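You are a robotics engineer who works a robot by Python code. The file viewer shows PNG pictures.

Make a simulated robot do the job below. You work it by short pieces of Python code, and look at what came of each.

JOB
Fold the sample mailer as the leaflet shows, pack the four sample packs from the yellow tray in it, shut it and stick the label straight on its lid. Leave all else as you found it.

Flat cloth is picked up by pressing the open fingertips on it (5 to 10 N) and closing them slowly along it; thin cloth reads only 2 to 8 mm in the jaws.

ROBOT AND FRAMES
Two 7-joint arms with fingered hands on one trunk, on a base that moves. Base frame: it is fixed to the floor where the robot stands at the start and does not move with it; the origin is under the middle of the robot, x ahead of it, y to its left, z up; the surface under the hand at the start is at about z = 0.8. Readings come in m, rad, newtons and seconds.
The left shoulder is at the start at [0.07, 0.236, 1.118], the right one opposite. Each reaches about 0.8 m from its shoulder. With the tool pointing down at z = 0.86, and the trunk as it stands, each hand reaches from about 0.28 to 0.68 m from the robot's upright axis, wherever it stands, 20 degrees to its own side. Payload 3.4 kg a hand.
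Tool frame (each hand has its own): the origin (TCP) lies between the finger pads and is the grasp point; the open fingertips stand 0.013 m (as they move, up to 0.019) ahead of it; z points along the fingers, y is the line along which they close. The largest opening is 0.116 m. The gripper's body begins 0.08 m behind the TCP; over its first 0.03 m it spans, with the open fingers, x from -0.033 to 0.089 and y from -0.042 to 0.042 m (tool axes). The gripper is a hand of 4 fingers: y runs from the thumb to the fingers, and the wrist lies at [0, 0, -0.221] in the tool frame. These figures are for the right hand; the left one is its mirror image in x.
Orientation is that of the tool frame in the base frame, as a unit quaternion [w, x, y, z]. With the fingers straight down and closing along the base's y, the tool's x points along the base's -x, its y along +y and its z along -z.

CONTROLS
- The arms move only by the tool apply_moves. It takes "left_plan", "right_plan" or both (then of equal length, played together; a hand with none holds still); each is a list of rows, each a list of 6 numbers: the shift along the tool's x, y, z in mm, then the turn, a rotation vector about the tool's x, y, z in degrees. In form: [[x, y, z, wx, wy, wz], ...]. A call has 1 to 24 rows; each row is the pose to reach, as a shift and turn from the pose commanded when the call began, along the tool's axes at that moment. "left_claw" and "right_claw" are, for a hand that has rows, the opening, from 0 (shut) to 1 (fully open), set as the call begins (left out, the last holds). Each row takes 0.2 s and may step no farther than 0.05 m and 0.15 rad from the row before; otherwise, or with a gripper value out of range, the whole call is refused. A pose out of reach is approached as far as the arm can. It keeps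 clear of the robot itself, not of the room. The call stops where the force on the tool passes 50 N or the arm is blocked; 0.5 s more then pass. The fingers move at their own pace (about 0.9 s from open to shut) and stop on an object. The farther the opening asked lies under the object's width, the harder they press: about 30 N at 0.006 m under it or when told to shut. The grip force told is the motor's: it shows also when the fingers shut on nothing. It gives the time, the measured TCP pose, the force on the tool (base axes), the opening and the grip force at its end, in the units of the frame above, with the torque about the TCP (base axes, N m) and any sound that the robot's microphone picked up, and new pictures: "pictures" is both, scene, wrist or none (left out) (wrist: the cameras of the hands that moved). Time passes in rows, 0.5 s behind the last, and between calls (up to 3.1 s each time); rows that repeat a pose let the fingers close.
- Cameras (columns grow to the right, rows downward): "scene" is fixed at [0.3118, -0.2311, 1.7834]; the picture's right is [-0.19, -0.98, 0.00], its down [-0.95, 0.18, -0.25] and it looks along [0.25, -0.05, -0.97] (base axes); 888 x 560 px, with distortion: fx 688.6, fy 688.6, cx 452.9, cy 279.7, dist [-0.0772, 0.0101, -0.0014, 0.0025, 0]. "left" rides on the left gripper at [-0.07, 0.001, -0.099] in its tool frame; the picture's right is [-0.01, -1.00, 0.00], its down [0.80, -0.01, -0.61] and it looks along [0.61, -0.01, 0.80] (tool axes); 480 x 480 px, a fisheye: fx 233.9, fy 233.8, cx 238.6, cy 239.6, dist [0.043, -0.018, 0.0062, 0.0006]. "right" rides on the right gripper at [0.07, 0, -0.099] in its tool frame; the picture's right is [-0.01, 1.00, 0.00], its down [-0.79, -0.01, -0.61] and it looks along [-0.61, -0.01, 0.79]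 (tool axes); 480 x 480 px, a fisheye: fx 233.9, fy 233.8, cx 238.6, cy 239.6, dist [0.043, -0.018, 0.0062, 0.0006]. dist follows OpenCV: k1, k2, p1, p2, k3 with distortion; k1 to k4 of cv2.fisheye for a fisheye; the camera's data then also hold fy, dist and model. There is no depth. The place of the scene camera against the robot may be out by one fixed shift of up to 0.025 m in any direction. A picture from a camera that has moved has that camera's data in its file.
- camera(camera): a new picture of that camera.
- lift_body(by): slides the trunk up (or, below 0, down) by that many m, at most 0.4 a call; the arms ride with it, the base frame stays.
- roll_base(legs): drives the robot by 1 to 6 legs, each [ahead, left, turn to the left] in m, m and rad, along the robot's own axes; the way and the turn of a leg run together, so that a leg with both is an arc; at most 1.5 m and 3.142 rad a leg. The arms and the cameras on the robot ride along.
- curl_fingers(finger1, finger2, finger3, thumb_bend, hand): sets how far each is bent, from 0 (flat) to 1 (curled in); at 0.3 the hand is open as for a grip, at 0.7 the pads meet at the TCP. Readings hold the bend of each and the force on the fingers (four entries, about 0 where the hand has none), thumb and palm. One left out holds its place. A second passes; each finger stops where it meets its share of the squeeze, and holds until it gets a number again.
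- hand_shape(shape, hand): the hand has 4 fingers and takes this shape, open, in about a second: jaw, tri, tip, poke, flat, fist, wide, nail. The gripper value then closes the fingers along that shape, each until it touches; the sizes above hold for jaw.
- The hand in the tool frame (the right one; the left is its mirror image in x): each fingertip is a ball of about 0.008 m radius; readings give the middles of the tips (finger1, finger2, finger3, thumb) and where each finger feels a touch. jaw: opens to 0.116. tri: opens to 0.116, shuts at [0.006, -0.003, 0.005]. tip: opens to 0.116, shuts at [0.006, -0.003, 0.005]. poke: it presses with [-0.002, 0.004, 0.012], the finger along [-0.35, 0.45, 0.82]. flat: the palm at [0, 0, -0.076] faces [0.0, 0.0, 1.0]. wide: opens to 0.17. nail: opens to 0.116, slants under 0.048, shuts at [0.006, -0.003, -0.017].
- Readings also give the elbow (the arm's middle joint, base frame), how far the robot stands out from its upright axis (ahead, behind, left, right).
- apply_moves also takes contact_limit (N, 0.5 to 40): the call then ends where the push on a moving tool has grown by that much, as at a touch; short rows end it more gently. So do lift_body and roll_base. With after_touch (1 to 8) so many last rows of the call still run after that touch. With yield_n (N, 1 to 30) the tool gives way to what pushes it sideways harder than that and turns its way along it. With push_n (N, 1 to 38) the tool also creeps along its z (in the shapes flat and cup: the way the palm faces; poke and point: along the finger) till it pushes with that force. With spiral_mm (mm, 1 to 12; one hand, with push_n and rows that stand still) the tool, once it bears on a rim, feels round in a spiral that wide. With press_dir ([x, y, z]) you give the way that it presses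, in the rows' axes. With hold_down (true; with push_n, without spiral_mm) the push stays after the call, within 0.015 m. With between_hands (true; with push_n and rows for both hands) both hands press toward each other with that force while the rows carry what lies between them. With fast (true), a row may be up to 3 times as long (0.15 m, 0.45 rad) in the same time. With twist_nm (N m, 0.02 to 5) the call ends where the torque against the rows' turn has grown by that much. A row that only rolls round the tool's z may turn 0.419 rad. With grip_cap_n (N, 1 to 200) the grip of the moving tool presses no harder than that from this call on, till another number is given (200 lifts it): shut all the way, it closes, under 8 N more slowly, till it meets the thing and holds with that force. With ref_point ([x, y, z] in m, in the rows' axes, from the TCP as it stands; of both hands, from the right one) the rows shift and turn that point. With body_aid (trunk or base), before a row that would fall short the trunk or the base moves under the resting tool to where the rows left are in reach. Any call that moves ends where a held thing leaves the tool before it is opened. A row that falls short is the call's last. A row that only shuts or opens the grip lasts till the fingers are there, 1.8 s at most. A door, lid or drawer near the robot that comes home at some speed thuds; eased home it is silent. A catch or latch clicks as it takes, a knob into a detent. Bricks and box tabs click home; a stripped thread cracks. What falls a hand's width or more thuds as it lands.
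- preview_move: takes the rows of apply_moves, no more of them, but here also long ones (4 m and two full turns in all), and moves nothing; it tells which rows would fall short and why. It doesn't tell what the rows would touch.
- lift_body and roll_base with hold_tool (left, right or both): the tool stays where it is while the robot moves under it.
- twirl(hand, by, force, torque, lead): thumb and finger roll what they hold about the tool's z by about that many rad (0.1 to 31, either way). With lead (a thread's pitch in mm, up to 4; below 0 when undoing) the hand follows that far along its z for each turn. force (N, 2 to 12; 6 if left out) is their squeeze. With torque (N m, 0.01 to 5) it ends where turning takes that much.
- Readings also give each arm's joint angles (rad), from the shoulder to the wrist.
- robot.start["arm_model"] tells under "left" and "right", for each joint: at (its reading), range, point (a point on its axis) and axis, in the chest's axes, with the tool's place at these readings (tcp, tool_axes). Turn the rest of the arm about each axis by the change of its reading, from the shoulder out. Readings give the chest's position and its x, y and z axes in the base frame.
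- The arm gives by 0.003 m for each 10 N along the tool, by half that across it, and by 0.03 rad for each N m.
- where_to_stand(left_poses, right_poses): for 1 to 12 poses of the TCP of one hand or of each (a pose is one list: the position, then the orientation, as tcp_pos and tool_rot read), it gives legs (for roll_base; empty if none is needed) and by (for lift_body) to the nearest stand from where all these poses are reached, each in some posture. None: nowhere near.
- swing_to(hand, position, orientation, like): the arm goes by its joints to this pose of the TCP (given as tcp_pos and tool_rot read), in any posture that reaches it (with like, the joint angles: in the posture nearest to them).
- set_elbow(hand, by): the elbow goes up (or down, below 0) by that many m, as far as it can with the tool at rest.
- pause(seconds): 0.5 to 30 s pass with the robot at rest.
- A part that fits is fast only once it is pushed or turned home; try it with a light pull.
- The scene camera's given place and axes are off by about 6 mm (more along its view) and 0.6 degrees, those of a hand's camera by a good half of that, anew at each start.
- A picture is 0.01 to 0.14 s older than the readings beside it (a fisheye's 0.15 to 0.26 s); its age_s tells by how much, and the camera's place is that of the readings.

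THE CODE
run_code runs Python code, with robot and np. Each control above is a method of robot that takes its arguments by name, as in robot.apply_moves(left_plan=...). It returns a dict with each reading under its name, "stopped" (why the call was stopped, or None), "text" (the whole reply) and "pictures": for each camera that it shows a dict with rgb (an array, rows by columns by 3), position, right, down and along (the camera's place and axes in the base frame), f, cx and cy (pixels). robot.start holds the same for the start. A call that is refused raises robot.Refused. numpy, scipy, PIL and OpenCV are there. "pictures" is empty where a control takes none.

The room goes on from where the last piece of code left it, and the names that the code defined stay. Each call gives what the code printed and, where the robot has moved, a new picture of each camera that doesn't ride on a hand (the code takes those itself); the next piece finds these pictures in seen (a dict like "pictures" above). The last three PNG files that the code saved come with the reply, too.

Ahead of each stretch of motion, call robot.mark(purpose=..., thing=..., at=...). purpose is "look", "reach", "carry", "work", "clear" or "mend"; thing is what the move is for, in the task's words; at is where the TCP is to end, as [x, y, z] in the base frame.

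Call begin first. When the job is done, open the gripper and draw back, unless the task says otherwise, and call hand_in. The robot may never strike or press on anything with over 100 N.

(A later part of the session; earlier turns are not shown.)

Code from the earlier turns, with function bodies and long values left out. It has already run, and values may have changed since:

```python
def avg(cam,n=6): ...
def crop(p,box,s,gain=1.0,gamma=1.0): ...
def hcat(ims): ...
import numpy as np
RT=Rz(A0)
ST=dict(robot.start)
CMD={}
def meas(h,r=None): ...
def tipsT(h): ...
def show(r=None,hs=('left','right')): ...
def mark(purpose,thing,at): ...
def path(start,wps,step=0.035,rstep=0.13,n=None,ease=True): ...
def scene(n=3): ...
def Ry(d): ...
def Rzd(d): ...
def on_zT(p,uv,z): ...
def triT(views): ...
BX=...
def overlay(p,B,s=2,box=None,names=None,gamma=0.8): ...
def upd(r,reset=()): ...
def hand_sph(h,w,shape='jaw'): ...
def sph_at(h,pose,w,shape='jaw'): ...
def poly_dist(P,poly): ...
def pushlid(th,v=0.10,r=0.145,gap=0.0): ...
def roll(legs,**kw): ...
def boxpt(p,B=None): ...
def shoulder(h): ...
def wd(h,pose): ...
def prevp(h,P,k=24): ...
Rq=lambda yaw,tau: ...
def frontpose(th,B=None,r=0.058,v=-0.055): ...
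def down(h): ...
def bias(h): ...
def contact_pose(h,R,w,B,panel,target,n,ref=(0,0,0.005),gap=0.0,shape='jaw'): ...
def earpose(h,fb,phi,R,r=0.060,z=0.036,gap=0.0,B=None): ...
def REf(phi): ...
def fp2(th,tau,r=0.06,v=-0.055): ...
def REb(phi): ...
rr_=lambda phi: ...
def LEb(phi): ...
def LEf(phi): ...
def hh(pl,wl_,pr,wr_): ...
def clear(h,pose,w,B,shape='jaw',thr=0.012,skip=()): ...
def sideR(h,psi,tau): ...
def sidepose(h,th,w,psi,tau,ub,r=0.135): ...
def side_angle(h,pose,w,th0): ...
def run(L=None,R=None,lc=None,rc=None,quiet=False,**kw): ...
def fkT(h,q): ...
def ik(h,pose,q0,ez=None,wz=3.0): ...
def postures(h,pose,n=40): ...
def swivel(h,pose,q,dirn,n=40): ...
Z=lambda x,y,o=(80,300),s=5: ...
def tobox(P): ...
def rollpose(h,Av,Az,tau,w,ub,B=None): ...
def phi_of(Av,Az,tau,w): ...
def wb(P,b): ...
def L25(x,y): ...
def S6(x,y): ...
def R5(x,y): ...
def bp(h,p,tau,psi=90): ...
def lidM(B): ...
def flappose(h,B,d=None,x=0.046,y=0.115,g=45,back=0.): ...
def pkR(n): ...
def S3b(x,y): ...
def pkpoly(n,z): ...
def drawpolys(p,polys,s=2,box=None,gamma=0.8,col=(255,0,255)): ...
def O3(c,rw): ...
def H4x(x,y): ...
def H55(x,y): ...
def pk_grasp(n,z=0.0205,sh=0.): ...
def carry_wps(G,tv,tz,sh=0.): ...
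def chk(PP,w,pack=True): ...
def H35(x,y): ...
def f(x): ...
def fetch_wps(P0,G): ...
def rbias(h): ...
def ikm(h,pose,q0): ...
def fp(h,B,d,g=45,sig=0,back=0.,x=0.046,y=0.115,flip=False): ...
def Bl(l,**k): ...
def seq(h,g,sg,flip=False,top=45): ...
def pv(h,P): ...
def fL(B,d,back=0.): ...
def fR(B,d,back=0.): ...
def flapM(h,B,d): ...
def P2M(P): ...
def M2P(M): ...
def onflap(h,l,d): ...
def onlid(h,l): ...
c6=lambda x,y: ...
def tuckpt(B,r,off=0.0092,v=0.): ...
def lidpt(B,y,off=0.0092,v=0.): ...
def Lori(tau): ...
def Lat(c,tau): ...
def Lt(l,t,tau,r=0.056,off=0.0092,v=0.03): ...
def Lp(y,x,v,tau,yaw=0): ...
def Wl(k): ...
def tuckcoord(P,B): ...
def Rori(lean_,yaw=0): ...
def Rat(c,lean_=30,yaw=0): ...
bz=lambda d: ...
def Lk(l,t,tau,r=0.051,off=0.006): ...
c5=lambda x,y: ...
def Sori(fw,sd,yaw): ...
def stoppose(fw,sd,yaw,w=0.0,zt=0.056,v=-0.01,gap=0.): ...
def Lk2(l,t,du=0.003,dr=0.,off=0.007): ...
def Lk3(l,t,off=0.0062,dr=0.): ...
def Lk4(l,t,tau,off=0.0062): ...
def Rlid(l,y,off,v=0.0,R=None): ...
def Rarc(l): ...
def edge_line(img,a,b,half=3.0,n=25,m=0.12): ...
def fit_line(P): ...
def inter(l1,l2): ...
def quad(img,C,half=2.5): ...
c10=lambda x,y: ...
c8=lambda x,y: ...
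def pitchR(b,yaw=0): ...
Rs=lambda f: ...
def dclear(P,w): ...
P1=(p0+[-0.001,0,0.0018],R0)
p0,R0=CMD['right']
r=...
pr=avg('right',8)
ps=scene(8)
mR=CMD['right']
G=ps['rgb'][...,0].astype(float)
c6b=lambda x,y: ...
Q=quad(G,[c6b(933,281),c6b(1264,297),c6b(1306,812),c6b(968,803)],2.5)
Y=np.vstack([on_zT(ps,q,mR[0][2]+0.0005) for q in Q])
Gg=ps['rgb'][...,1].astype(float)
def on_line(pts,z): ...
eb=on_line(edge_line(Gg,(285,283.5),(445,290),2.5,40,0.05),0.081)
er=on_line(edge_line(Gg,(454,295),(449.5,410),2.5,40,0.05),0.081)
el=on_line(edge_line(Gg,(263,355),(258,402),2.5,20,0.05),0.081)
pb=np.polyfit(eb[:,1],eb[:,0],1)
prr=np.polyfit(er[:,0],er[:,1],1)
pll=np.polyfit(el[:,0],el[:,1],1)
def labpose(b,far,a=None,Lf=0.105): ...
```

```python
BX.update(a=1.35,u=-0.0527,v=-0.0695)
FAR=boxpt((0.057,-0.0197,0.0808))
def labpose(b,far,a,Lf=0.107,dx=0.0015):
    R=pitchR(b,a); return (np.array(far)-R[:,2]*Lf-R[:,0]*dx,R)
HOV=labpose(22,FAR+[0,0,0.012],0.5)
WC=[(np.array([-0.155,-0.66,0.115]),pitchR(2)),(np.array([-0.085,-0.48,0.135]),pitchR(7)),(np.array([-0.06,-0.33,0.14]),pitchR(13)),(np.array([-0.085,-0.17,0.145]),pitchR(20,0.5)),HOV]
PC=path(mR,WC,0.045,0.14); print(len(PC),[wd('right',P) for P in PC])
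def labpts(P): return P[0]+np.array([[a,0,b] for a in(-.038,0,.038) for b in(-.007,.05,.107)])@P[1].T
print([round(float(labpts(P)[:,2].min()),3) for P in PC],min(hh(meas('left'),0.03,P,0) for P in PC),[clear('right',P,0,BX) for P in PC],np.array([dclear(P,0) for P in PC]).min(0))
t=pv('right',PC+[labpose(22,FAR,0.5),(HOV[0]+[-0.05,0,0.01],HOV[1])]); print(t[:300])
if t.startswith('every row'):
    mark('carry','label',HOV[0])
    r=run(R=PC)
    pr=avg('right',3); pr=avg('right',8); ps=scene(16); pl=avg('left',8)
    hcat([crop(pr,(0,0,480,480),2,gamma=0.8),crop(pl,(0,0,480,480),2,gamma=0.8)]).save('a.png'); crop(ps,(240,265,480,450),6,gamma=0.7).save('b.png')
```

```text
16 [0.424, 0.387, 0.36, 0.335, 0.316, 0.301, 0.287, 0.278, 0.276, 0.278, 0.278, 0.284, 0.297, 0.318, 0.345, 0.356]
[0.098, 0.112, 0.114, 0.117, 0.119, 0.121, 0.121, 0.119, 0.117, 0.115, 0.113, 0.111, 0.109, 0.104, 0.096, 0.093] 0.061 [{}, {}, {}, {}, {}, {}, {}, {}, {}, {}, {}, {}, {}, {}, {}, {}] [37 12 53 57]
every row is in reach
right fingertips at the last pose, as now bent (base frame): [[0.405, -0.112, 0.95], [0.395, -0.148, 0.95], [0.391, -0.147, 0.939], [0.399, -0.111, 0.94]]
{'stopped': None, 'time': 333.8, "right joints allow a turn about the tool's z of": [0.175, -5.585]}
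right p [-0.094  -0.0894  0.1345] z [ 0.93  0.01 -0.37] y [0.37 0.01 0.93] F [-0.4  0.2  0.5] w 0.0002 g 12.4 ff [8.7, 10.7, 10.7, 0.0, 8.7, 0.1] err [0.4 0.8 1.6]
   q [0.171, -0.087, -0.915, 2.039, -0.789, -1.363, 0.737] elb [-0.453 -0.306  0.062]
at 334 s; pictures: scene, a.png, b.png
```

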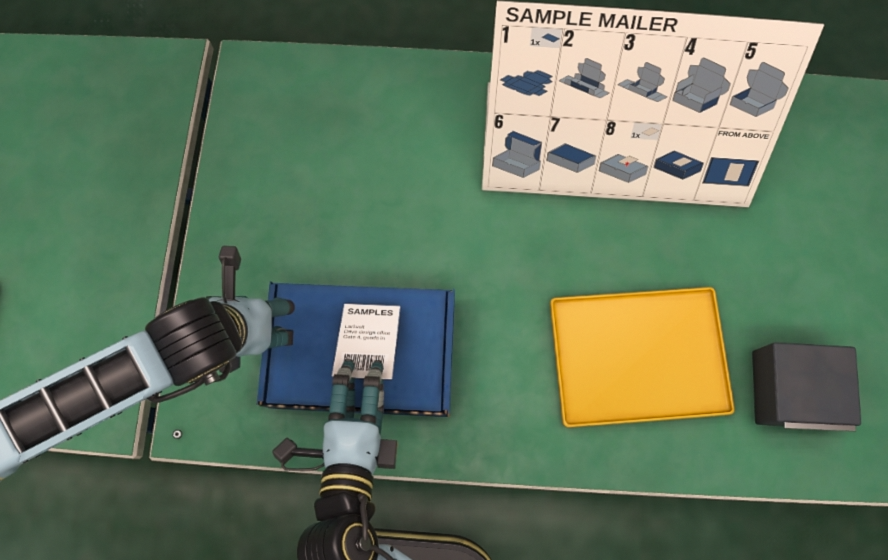

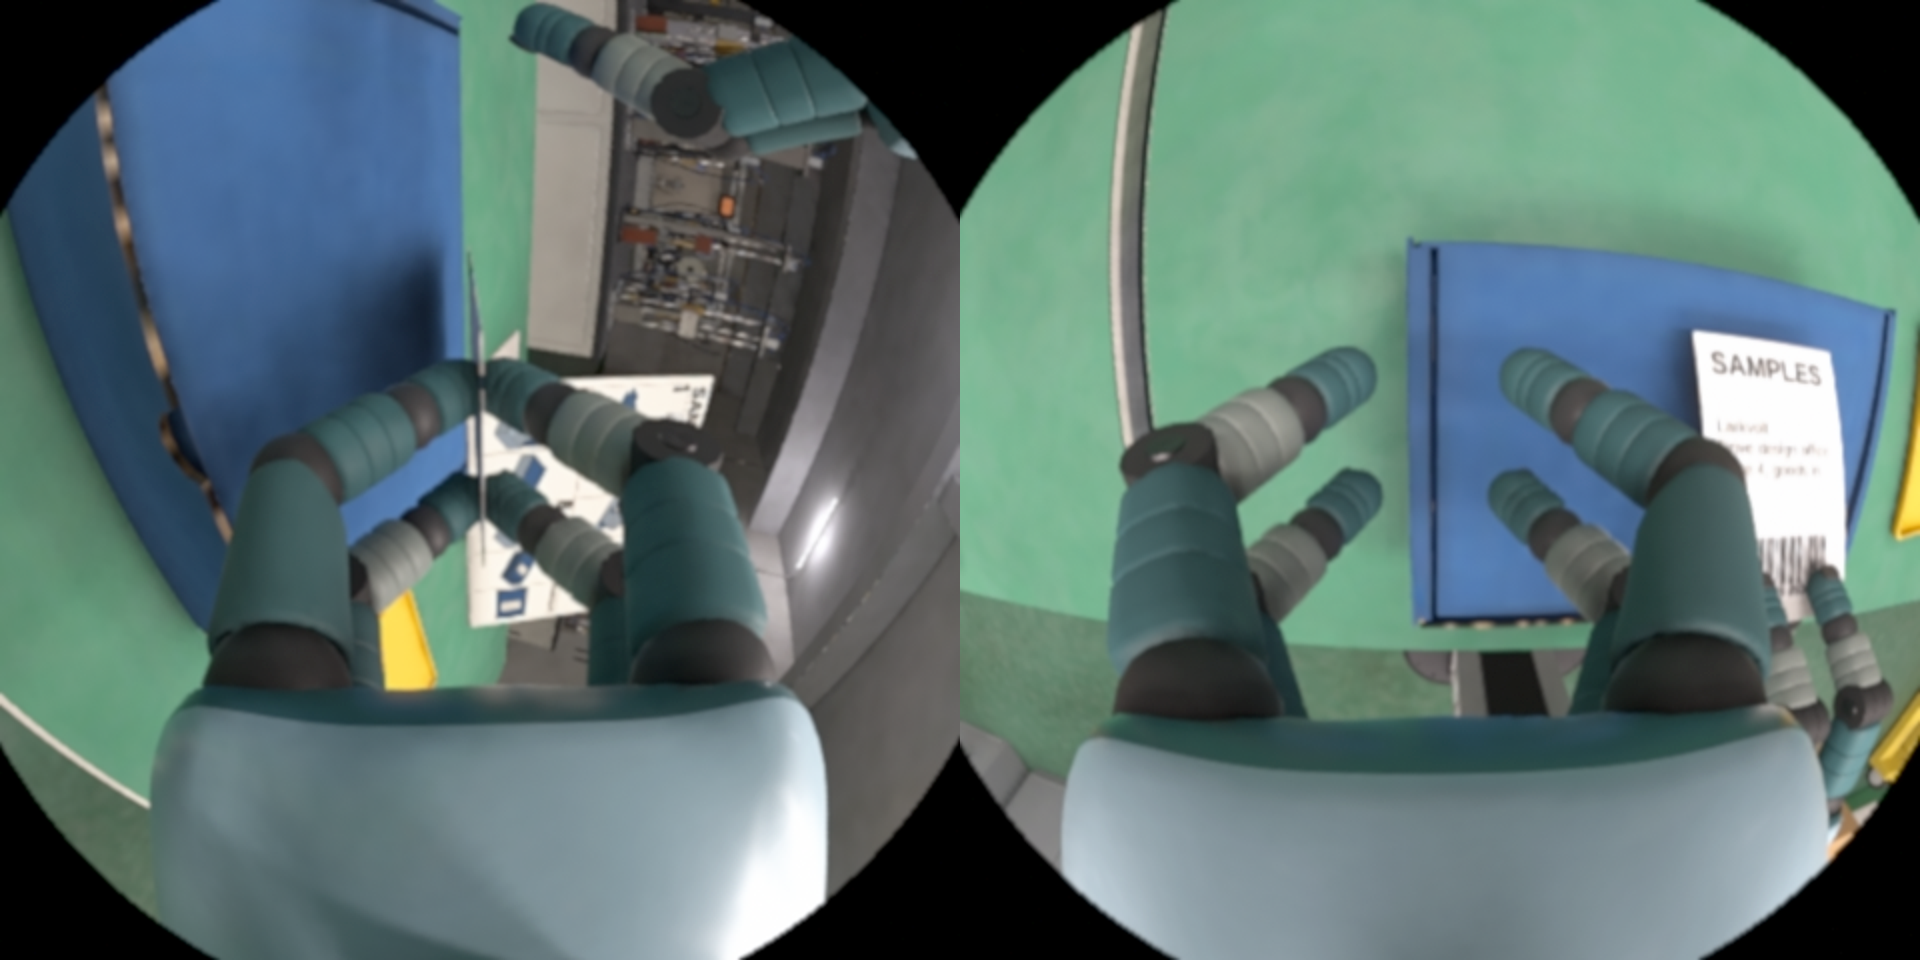

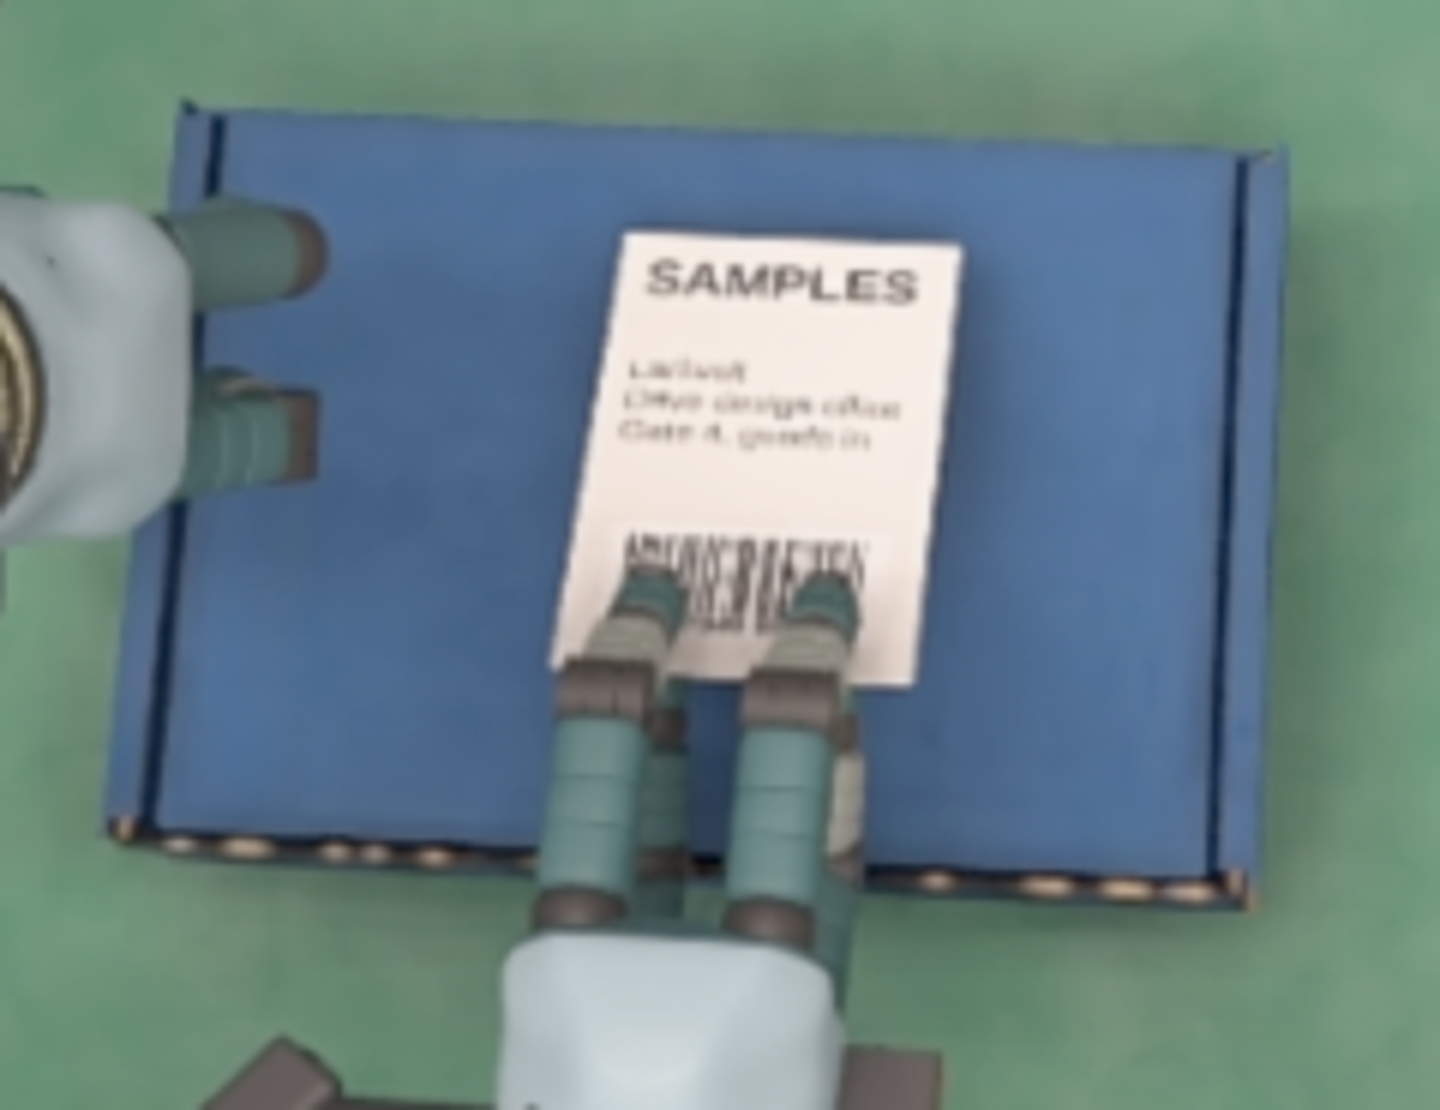

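```python
G=ps['rgb'][...,0].astype(float); mR=meas('right')
cb=lambda x,y:[240+x/6-0.5,265+y/6-0.5]
C=[cb(624,232),cb(963,244),cb(912,686),cb(548,668)]
Lf=fit_line(edge_line(G,C[0],C[1],2.5,40,0.05)); Lr=fit_line(edge_line(G,C[1],C[2],2.5,40,0.05)); Ll=fit_line(edge_line(G,C[3],C[0],2.5,40,0.05))
Q=np.array([inter(Ll,Lf),inter(Lf,Lr),C[2],C[3]])
zs=[0.0895,0.0895,0.1372,0.1372]
Y=np.vstack([on_zT(ps,q,z) for q,z in zip(Q,zs)]); Yb=tobox(Y); print(Yb.round(4))
ang=lambda d:np.degrees(np.arctan2(d[1],d[0]))
print('far edge',ang(Yb[0]-Yb[1])-90,'left',ang(Yb[0]-Yb[3]),'right',ang(Yb[1]-Yb[2]),'len',np.linalg.norm(Y[0]-Y[3]),np.linalg.norm(Y[1]-Y[2]),'far mid',Yb[:2].mean(0))
print('tri',triT([(ps,Q[0]),(pl,(np.array([1692-960,330])/2-0.5)),(pr,np.array([469,252])/2-0.5)]),triT([(ps,Q[1]),(pl,(np.array([1830-960,352])/2-0.5))]))
Gg=ps['rgb'][...,1].astype(float)
eb=tobox(on_line(edge_line(Gg,(285,283.5),(445,290),2.5,60,0.03),0.081)); print('back edge',np.degrees(-np.arctan(np.polyfit(eb[:,1],eb[:,0],1)[0])),eb[:,0].mean())
er=tobox(on_line(edge_line(Gg,(454,295),(449.5,410),2.5,40,0.05),0.081)); print('right edge',np.degrees(np.arctan(np.polyfit(er[:,0],er[:,1],1)[0])),er[:,1].mean())
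print(mR[1].round(4)); crop(pr,(200,100,280,300),5,gamma=0.8).save('a.png')
```

```text
[[ 0.057   0.0204  0.0895]
 [ 0.0569 -0.0567  0.0895]
 [-0.049  -0.0562  0.1372]
 [-0.0487  0.0213  0.1372]]
far edge -0.014193223840209157 left -0.44524220176087265 right -0.28040172900768356 len 0.11597255627249542 0.11618856955677502 far mid [ 0.057  -0.0181  0.0895]
tri (array([ 0.0039, -0.051 ,  0.0918]), array([0.0029, 0.0014, 0.0033])) (array([ 0.0053, -0.1255,  0.0955]), array([0.0011, 0.0011]))
back edge 0.19203779757473774 0.08477843735015658
right edge -0.21503263252921573 -0.13010019550118196
[[-0.0101  0.3747  0.9271]
 [ 0.9999  0.0069  0.0081]
 [-0.0034  0.9271 -0.3747]]
at 334 s; pictures: a.png
```

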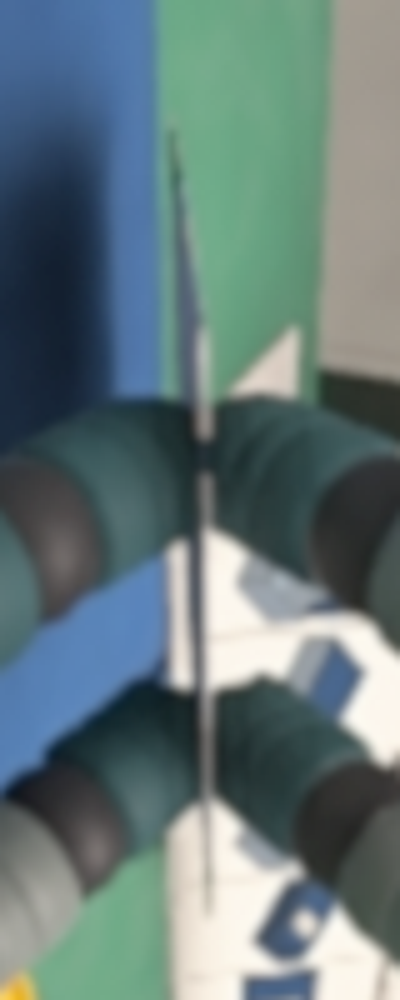

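```python
CMD['right']=mR; CMD['left']=meas('left')
PD=(mR[0]+bz([0.0003,-0.0015,-0.0115]),Rzd(0.2)@mR[1])
def Lnear(p,tau): R=Lori(tau); return (boxpt(p)-R@np.array([0.019,0,0.005]),R)
PINH=Lnear((0.050,-0.02,0.101),14)
PL=path(CMD['left'],[Lnear((0.045,0.03,0.128),15),Lnear((0.05,-0.017,0.112),14),PINH],0.03,0.1)
print(len(PL),[hh(P,0.03,mR,0) for P in PL],clear('right',PD,0,BX,thr=0.02),wd('left',PINH)); t=pv('left',PL); print(t[:60])
def lab_d(P,w):
    S,rr=sph_at('left',P,w); return round(float((poly_dist(S,Y)-rr).min())*1000)
print([lab_d(P,0.03) for P in PL])
if t.startswith('every row'):
    mark('carry','label',PD[0])
    r=run(L=PL,R=path(mR,[PD],0.003,0.1,ease=False)); print(r.get('heard'))
    pr=avg('right',3); pr=avg('right',8); ps=scene(8); pl=avg('left',8)
    hcat([crop(pr,(120,40,360,280),4,gamma=0.8),crop(pl,(80,100,400,420),3,gamma=0.8)]).save('a.png'); crop(ps,(240,265,480,450),6,gamma=0.7).save('b.png')
```

```text
7 [0.053, 0.044, 0.044, 0.05, 0.043, 0.045, 0.041] {'front': (10, 14), 'lid': (14, 14), 'tuck': (14, 14)} 0.52
every row is in reach
left fingertips at the last pose, as n
[52, 36, 22, 22, 16, 9, 0]
{'stopped': None, 'time': 336.4, "left joints allow a turn about the tool's z of": [2.443, -3.665], "right joints allow a turn about the tool's z of": [0.349, -5.585]}
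left p [ 0.0152 -0.0892  0.114 ] z [ 0.24  0.01 -0.97] y [-0.03  1.    0.01] F [0.7 0.5 1. ] w 0.0284 g 0.0 ff [0.0, 0.0, 0.0, 0.0, 0.2, 0.0] err [ 0.2 -1.3  3.6]
   q [1.792, 0.147, -1.918, 1.136, -1.45, 1.255, -0.559] elb [-0.244  0.133  0.376]
right p [-0.0943 -0.0921  0.1242] z [ 0.93  0.01 -0.37] y [0.37 0.   0.93] F [ 0.4 -0.2  0.4] w 0.0002 g 12.0 ff [8.8, 10.6, 10.7, 0.0, 8.7, 0.0] err [-0.6 -1.2  1.2]
   q [0.155, -0.07, -0.915, 2.023, -0.796, -1.335, 0.764] elb [-0.453 -0.311  0.058]
None
at 336 s; pictures: scene, a.png, b.png
```

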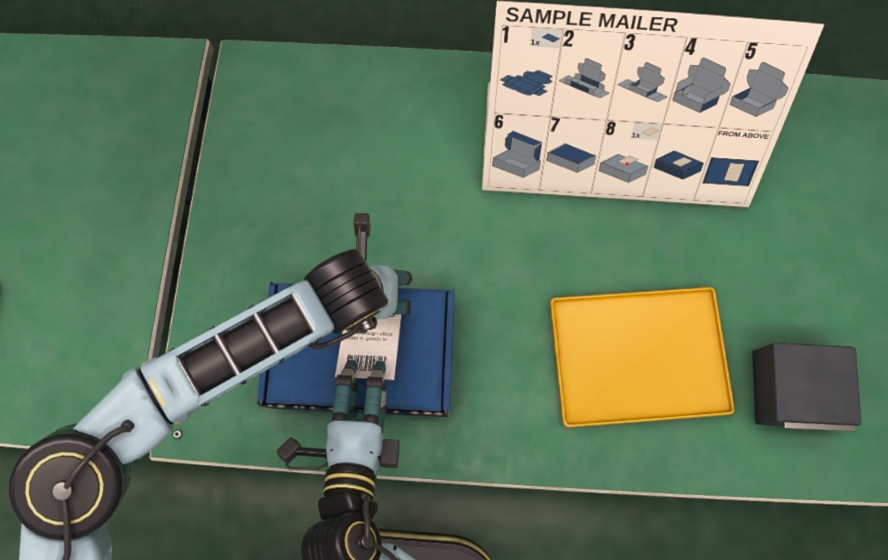

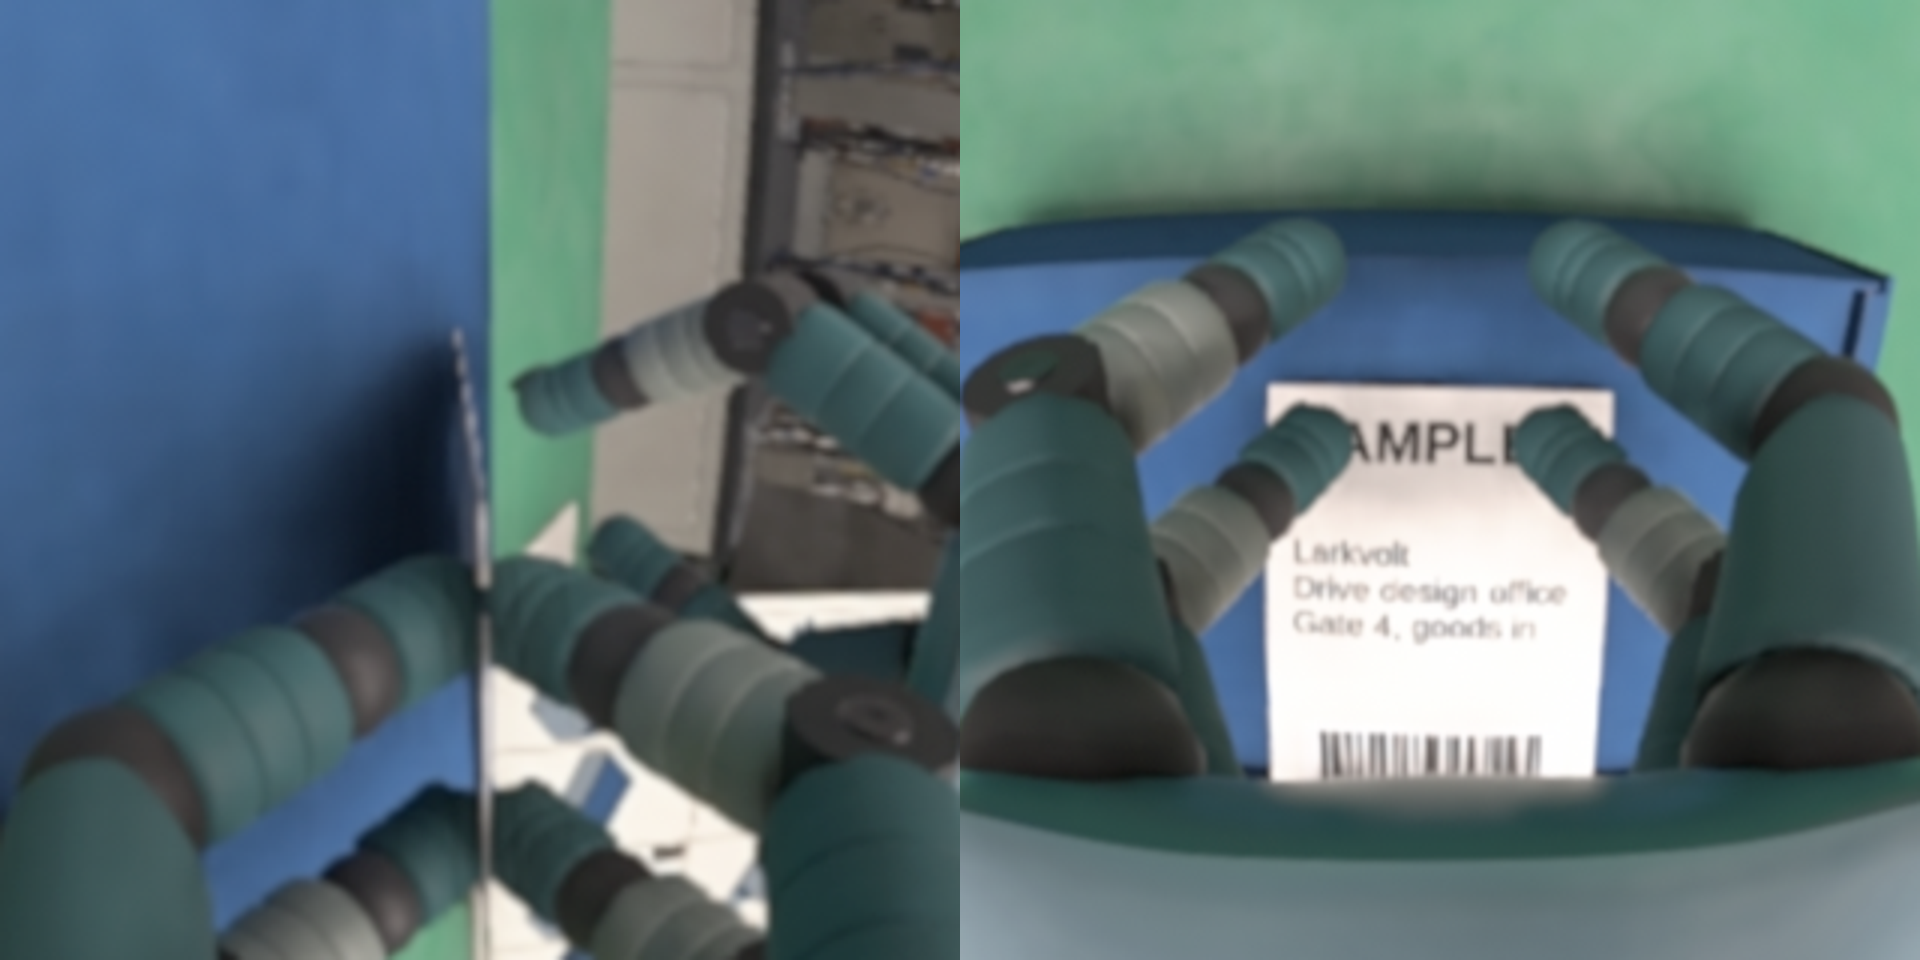

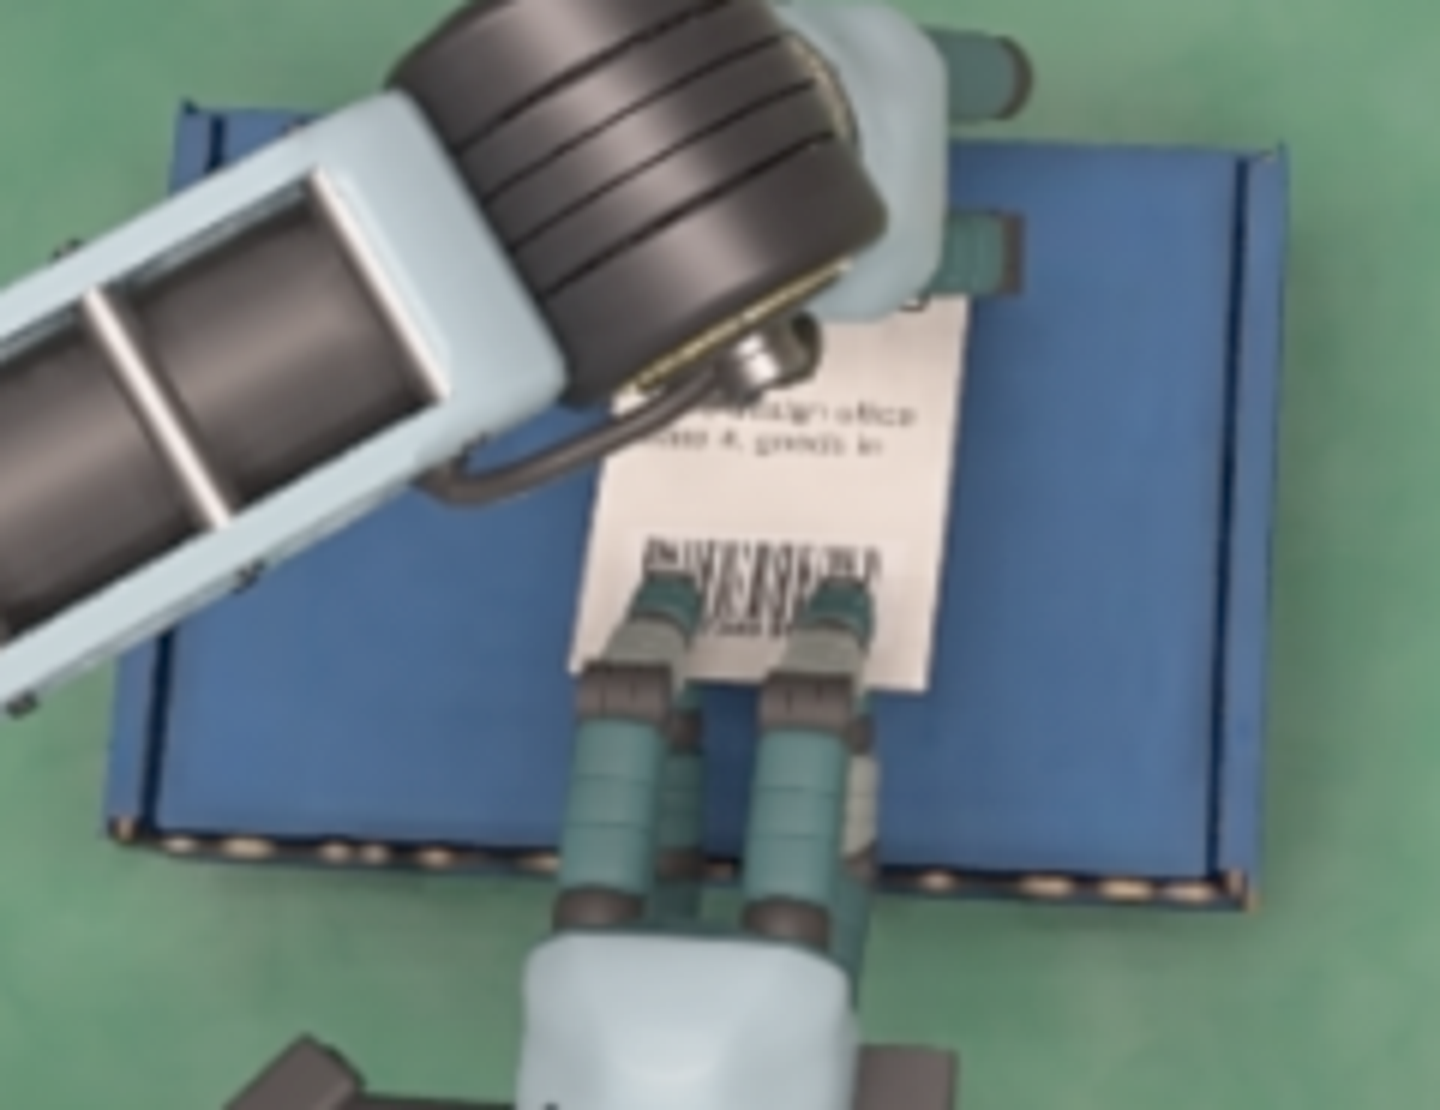

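```python
CMD['left']=meas('left'); p0,R0=CMD['left']
mark('work','label',p0+[0.002,0,-0.012])
r=run(L=[(p0+[-0.0005,0,-0.004],R0)]*6,push_n=3,hold_down=True); print(r.get('heard'),ST.get('left_touch'),tobox(tipsT('left')).round(4)); show(None,('right',))
pr=avg('right',3); pr=avg('right',8); pl=avg('left',8)
hcat([crop(pr,(160,80,320,240),6,gamma=0.8),crop(pl,(80,100,400,420),3,gamma=0.8)]).save('a.png')
```

```text
{'stopped': None, 'time': 338.0, "left joints allow a turn about the tool's z of": [2.443, -3.665]}
left p [ 0.0165 -0.089   0.1048] z [ 0.24  0.01 -0.97] y [-0.03  1.    0.01] F [-0.5  0.2  0.7] w 0.0284 g 0.1 ff [0.0, 0.0, 0.1, 0.1, 0.0, 0.1] err [0. 0. 0.]
   q [1.775, 0.141, -1.925, 1.127, -1.459, 1.239, -0.56] elb [-0.238  0.131  0.371]
None None [[ 0.0879  0.002   0.1051]
 [ 0.0509  0.0018  0.096 ]
 [ 0.0522 -0.0439  0.0956]
 [ 0.0875 -0.0443  0.1041]]
right p [-0.0943 -0.0921  0.1242] z [ 0.93  0.01 -0.37] y [0.37 0.   0.93] F [-0.3 -0.1  0.1] w 0.0 g 12.3 ff [8.4, 11.1, 11.2, 0.1, 8.4, 0.1] err [-0.6 -1.2  1.2]
   q [0.155, -0.07, -0.915, 2.023, -0.796, -1.335, 0.764] elb [-0.453 -0.311  0.058]
at 338 s; pictures: scene, a.png
```

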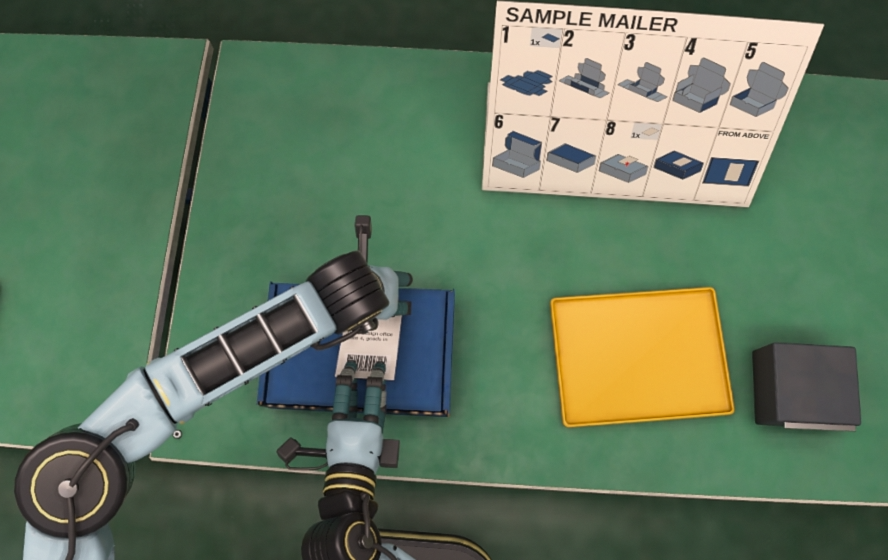

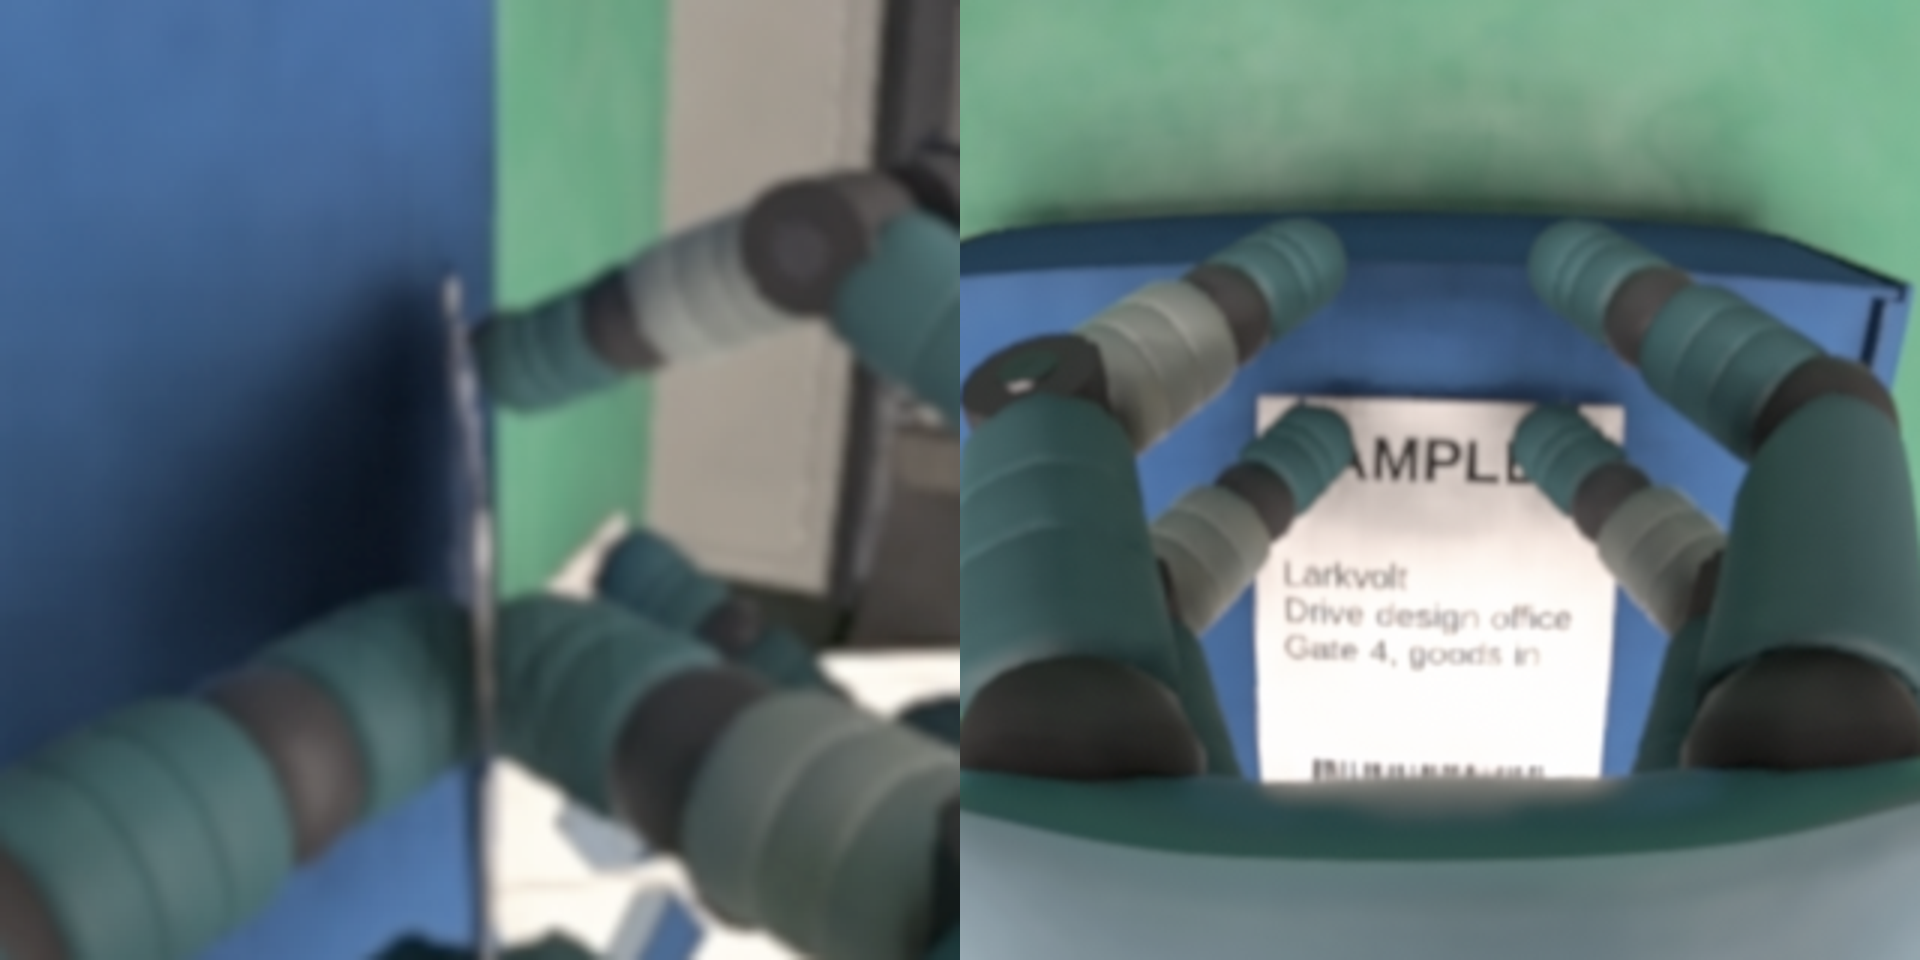

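```python
r=robot.pause(seconds=0.8); upd(r); show(r,('left',)); print(tobox(tipsT('left')).round(4))
pr=avg('right',3); pr=avg('right',8); pl=avg('left',8)
hcat([crop(pr,(160,80,320,240),6,gamma=0.8),crop(pl,(80,100,400,420),3,gamma=0.8)]).save('a.png')
FL=np.array(ST['left_contact_force'])@RT
if FL[2]>1.8:
    CMD['right']=meas('right'); p0,R0=CMD['right']; zz=R0[:,2]
    PR=[(p0,R0)]*2+[(p0-zz*0.012+[0,0,-0.001],R0),(p0-zz*0.028+[0,0,-0.003],R0),(p0+bz([-0.05,0,0.008]),R0)]
    print([clear('right',P,0.012,BX) for P in PR],[wd('right',P) for P in PR])
    mark('clear','label',PR[-1][0])
    r=run(R=PR,rc=0.1); print(r.get('heard')); show(None,('left',))
    pr=avg('right',3); pr=avg('right',8); pl=avg('left',8); ps=scene(8)
    hcat([crop(pr,(60,40,420,400),2.67,gamma=0.8),crop(pl,(80,100,400,420),3,gamma=0.8)]).save('b.png'); crop(ps,(240,265,480,450),6,gamma=0.7).save('c.png')
```

```text
{'stopped': None, 'time': 338.8}
left p [ 0.0177 -0.0883  0.1025] z [ 0.24  0.01 -0.97] y [-0.03  1.    0.01] F [ 0.7 -0.6  0.4] w 0.0284 g 0.1 ff [0.0, 0.0, 0.3, 0.0, 0.0, 0.1] err [ 1.3  0.7 -2.3]
   q [1.772, 0.138, -1.927, 1.122, -1.459, 1.237, -0.56] elb [-0.243  0.128  0.369]
[[ 0.0892  0.0027  0.1028]
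 [ 0.0522  0.0024  0.0937]
 [ 0.0535 -0.0433  0.0933]
 [ 0.0888 -0.0436  0.1018]]
at 339 s; pictures: scene, a.png
```

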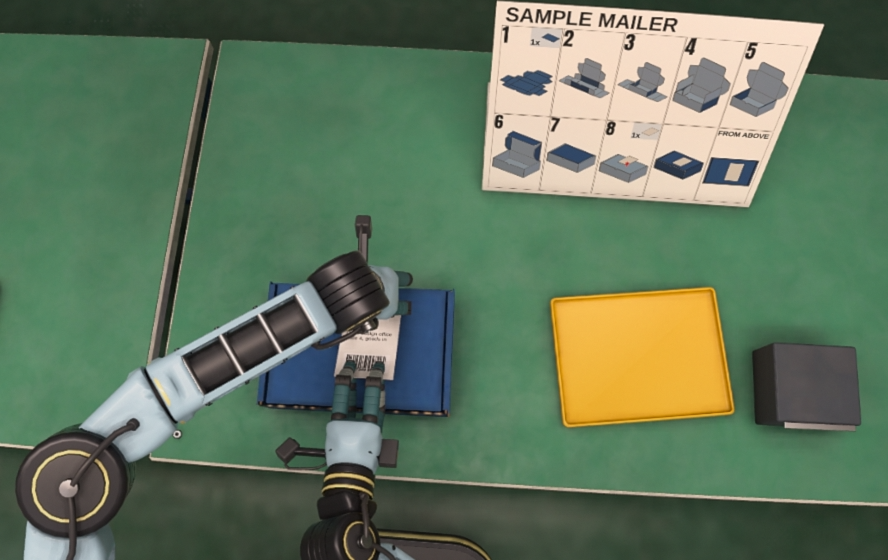

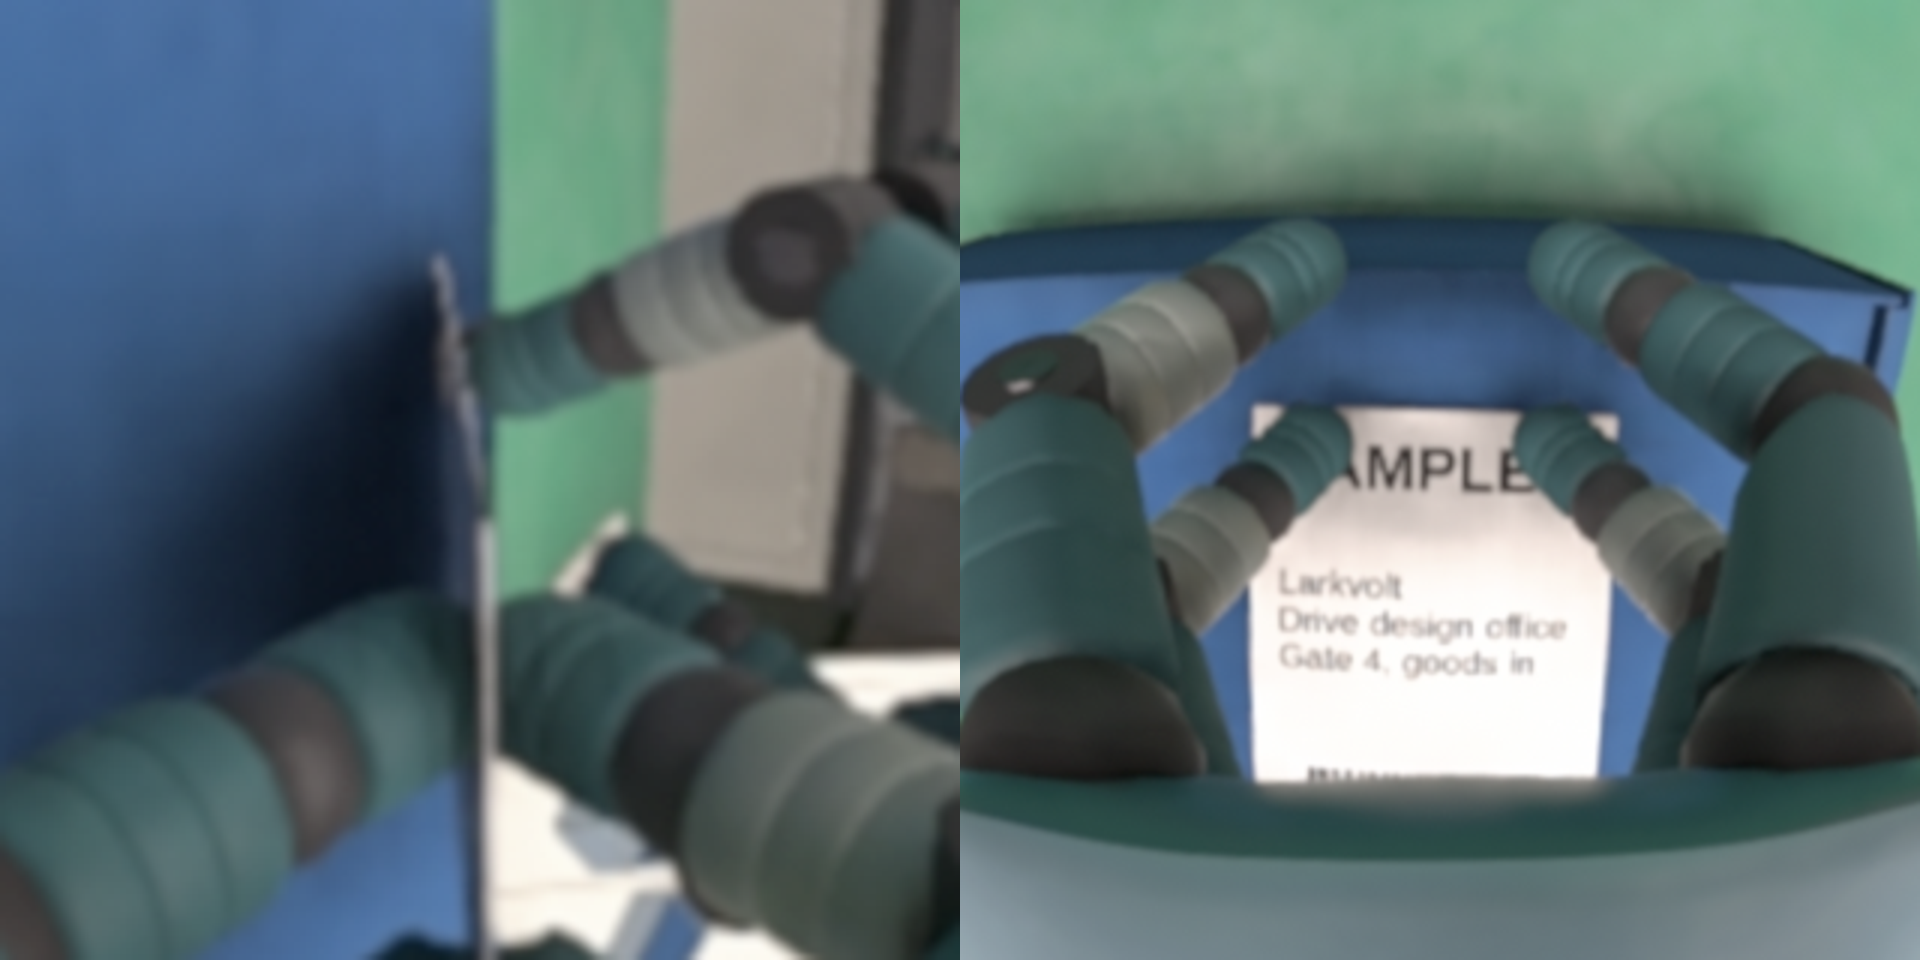

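```python
def meas_label_left(pl,C,zf=0.0815,zn=None):
    Gl=pl['rgb'][...,0].astype(float); Gg=pl['rgb'][...,2].astype(float)
    mid=(np.array(C[0])*0.62+np.array(C[1])*0.38, np.array(C[0])*0.36+np.array(C[1])*0.64)
    ef=np.vstack([edge_line(Gl,mid[0],mid[1],2.5,20,0.0),edge_line(Gl,C[0],np.array(C[0])*0.92+np.array(C[1])*0.08,2.5,5,0.25),edge_line(Gl,np.array(C[0])*0.05+np.array(C[1])*0.95,C[1],2.5,4,0.3)])
    X=tobox(on_z_many(pl,ef,zf)); pf=np.polyfit(X[:,1],X[:,0],1)
    return np.degrees(-np.arctan(pf[0])),X[:,0].mean(),tobox(on_z_many(pl,C,zf))
def on_z_many(p,pts,z): return np.vstack([on_zT(p,q,z) for q in pts])
c3=lambda x,y:np.array([80+(x-960)/3-0.5,100+y/3-0.5])
print(meas_label_left(pl,[c3(1252,404),c3(1619,412)]))
Gb=pl['rgb'][...,2].astype(float)
pts=np.vstack([edge_line(Gb,c3(1350,267),c3(1525,269),3,15,0.05),edge_line(Gb,c3(1000,277),c3(1170,270),3,15,0.05),edge_line(Gb,c3(1700,279),c3(1850,289),3,15,0.05)])
X=tobox(on_z_many(pl,pts,0.081)); print('back edge',np.degrees(-np.arctan(np.polyfit(X[:,1],X[:,0],1)[0])),X[:,0].mean(),X[:,0].std(), tobox(on_zT(pl,c3(1912,295),0.081)))
ps=scene(16); G=ps['rgb'][...,0].astype(float); crop(ps,(310,280,430,400),9,gamma=0.7).save('a.png')
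mR=meas('right')
def side_line(a,b):
    E=edge_line(G,a,b,3,30,0.03); out=[]
    nrm=Ry(25.5)@np.array([0,0,1.]); c=mR[0]+mR[1][:,2]*0.004
    for q in E:
        A=on_zT(ps,q,0.07)[0]; Bq=on_zT(ps,q,0.15)[0]; t=((c-A)@nrm)/((Bq-A)@nrm); out.append(A+t*(Bq-A))
    X=tobox(np.array(out)); pf=np.polyfit(X[:,0],X[:,1],1); return round(np.degrees(np.arctan(pf[0])),2),np.polyval(pf,[0.057,-0.048]).round(4)
print('right side',side_line((400.3,318),(394.3,376)),'left side',side_line((340,340),(335,372)))
```

```text
(np.float64(-0.6579239225896679), np.float64(0.05853449840077854), array([[ 0.0592,  0.0173,  0.0815],
       [ 0.0588, -0.0603,  0.0815]]))
back edge 0.12121137643342086 0.08772836797287056 0.00020930540616974518 [[ 0.0888 -0.1284  0.081 ]]
right side (np.float64(-0.69), array([-0.0581, -0.0568])) left side (np.float64(-1.41), array([0.0174, 0.02  ]))
at 339 s; pictures: a.png
```

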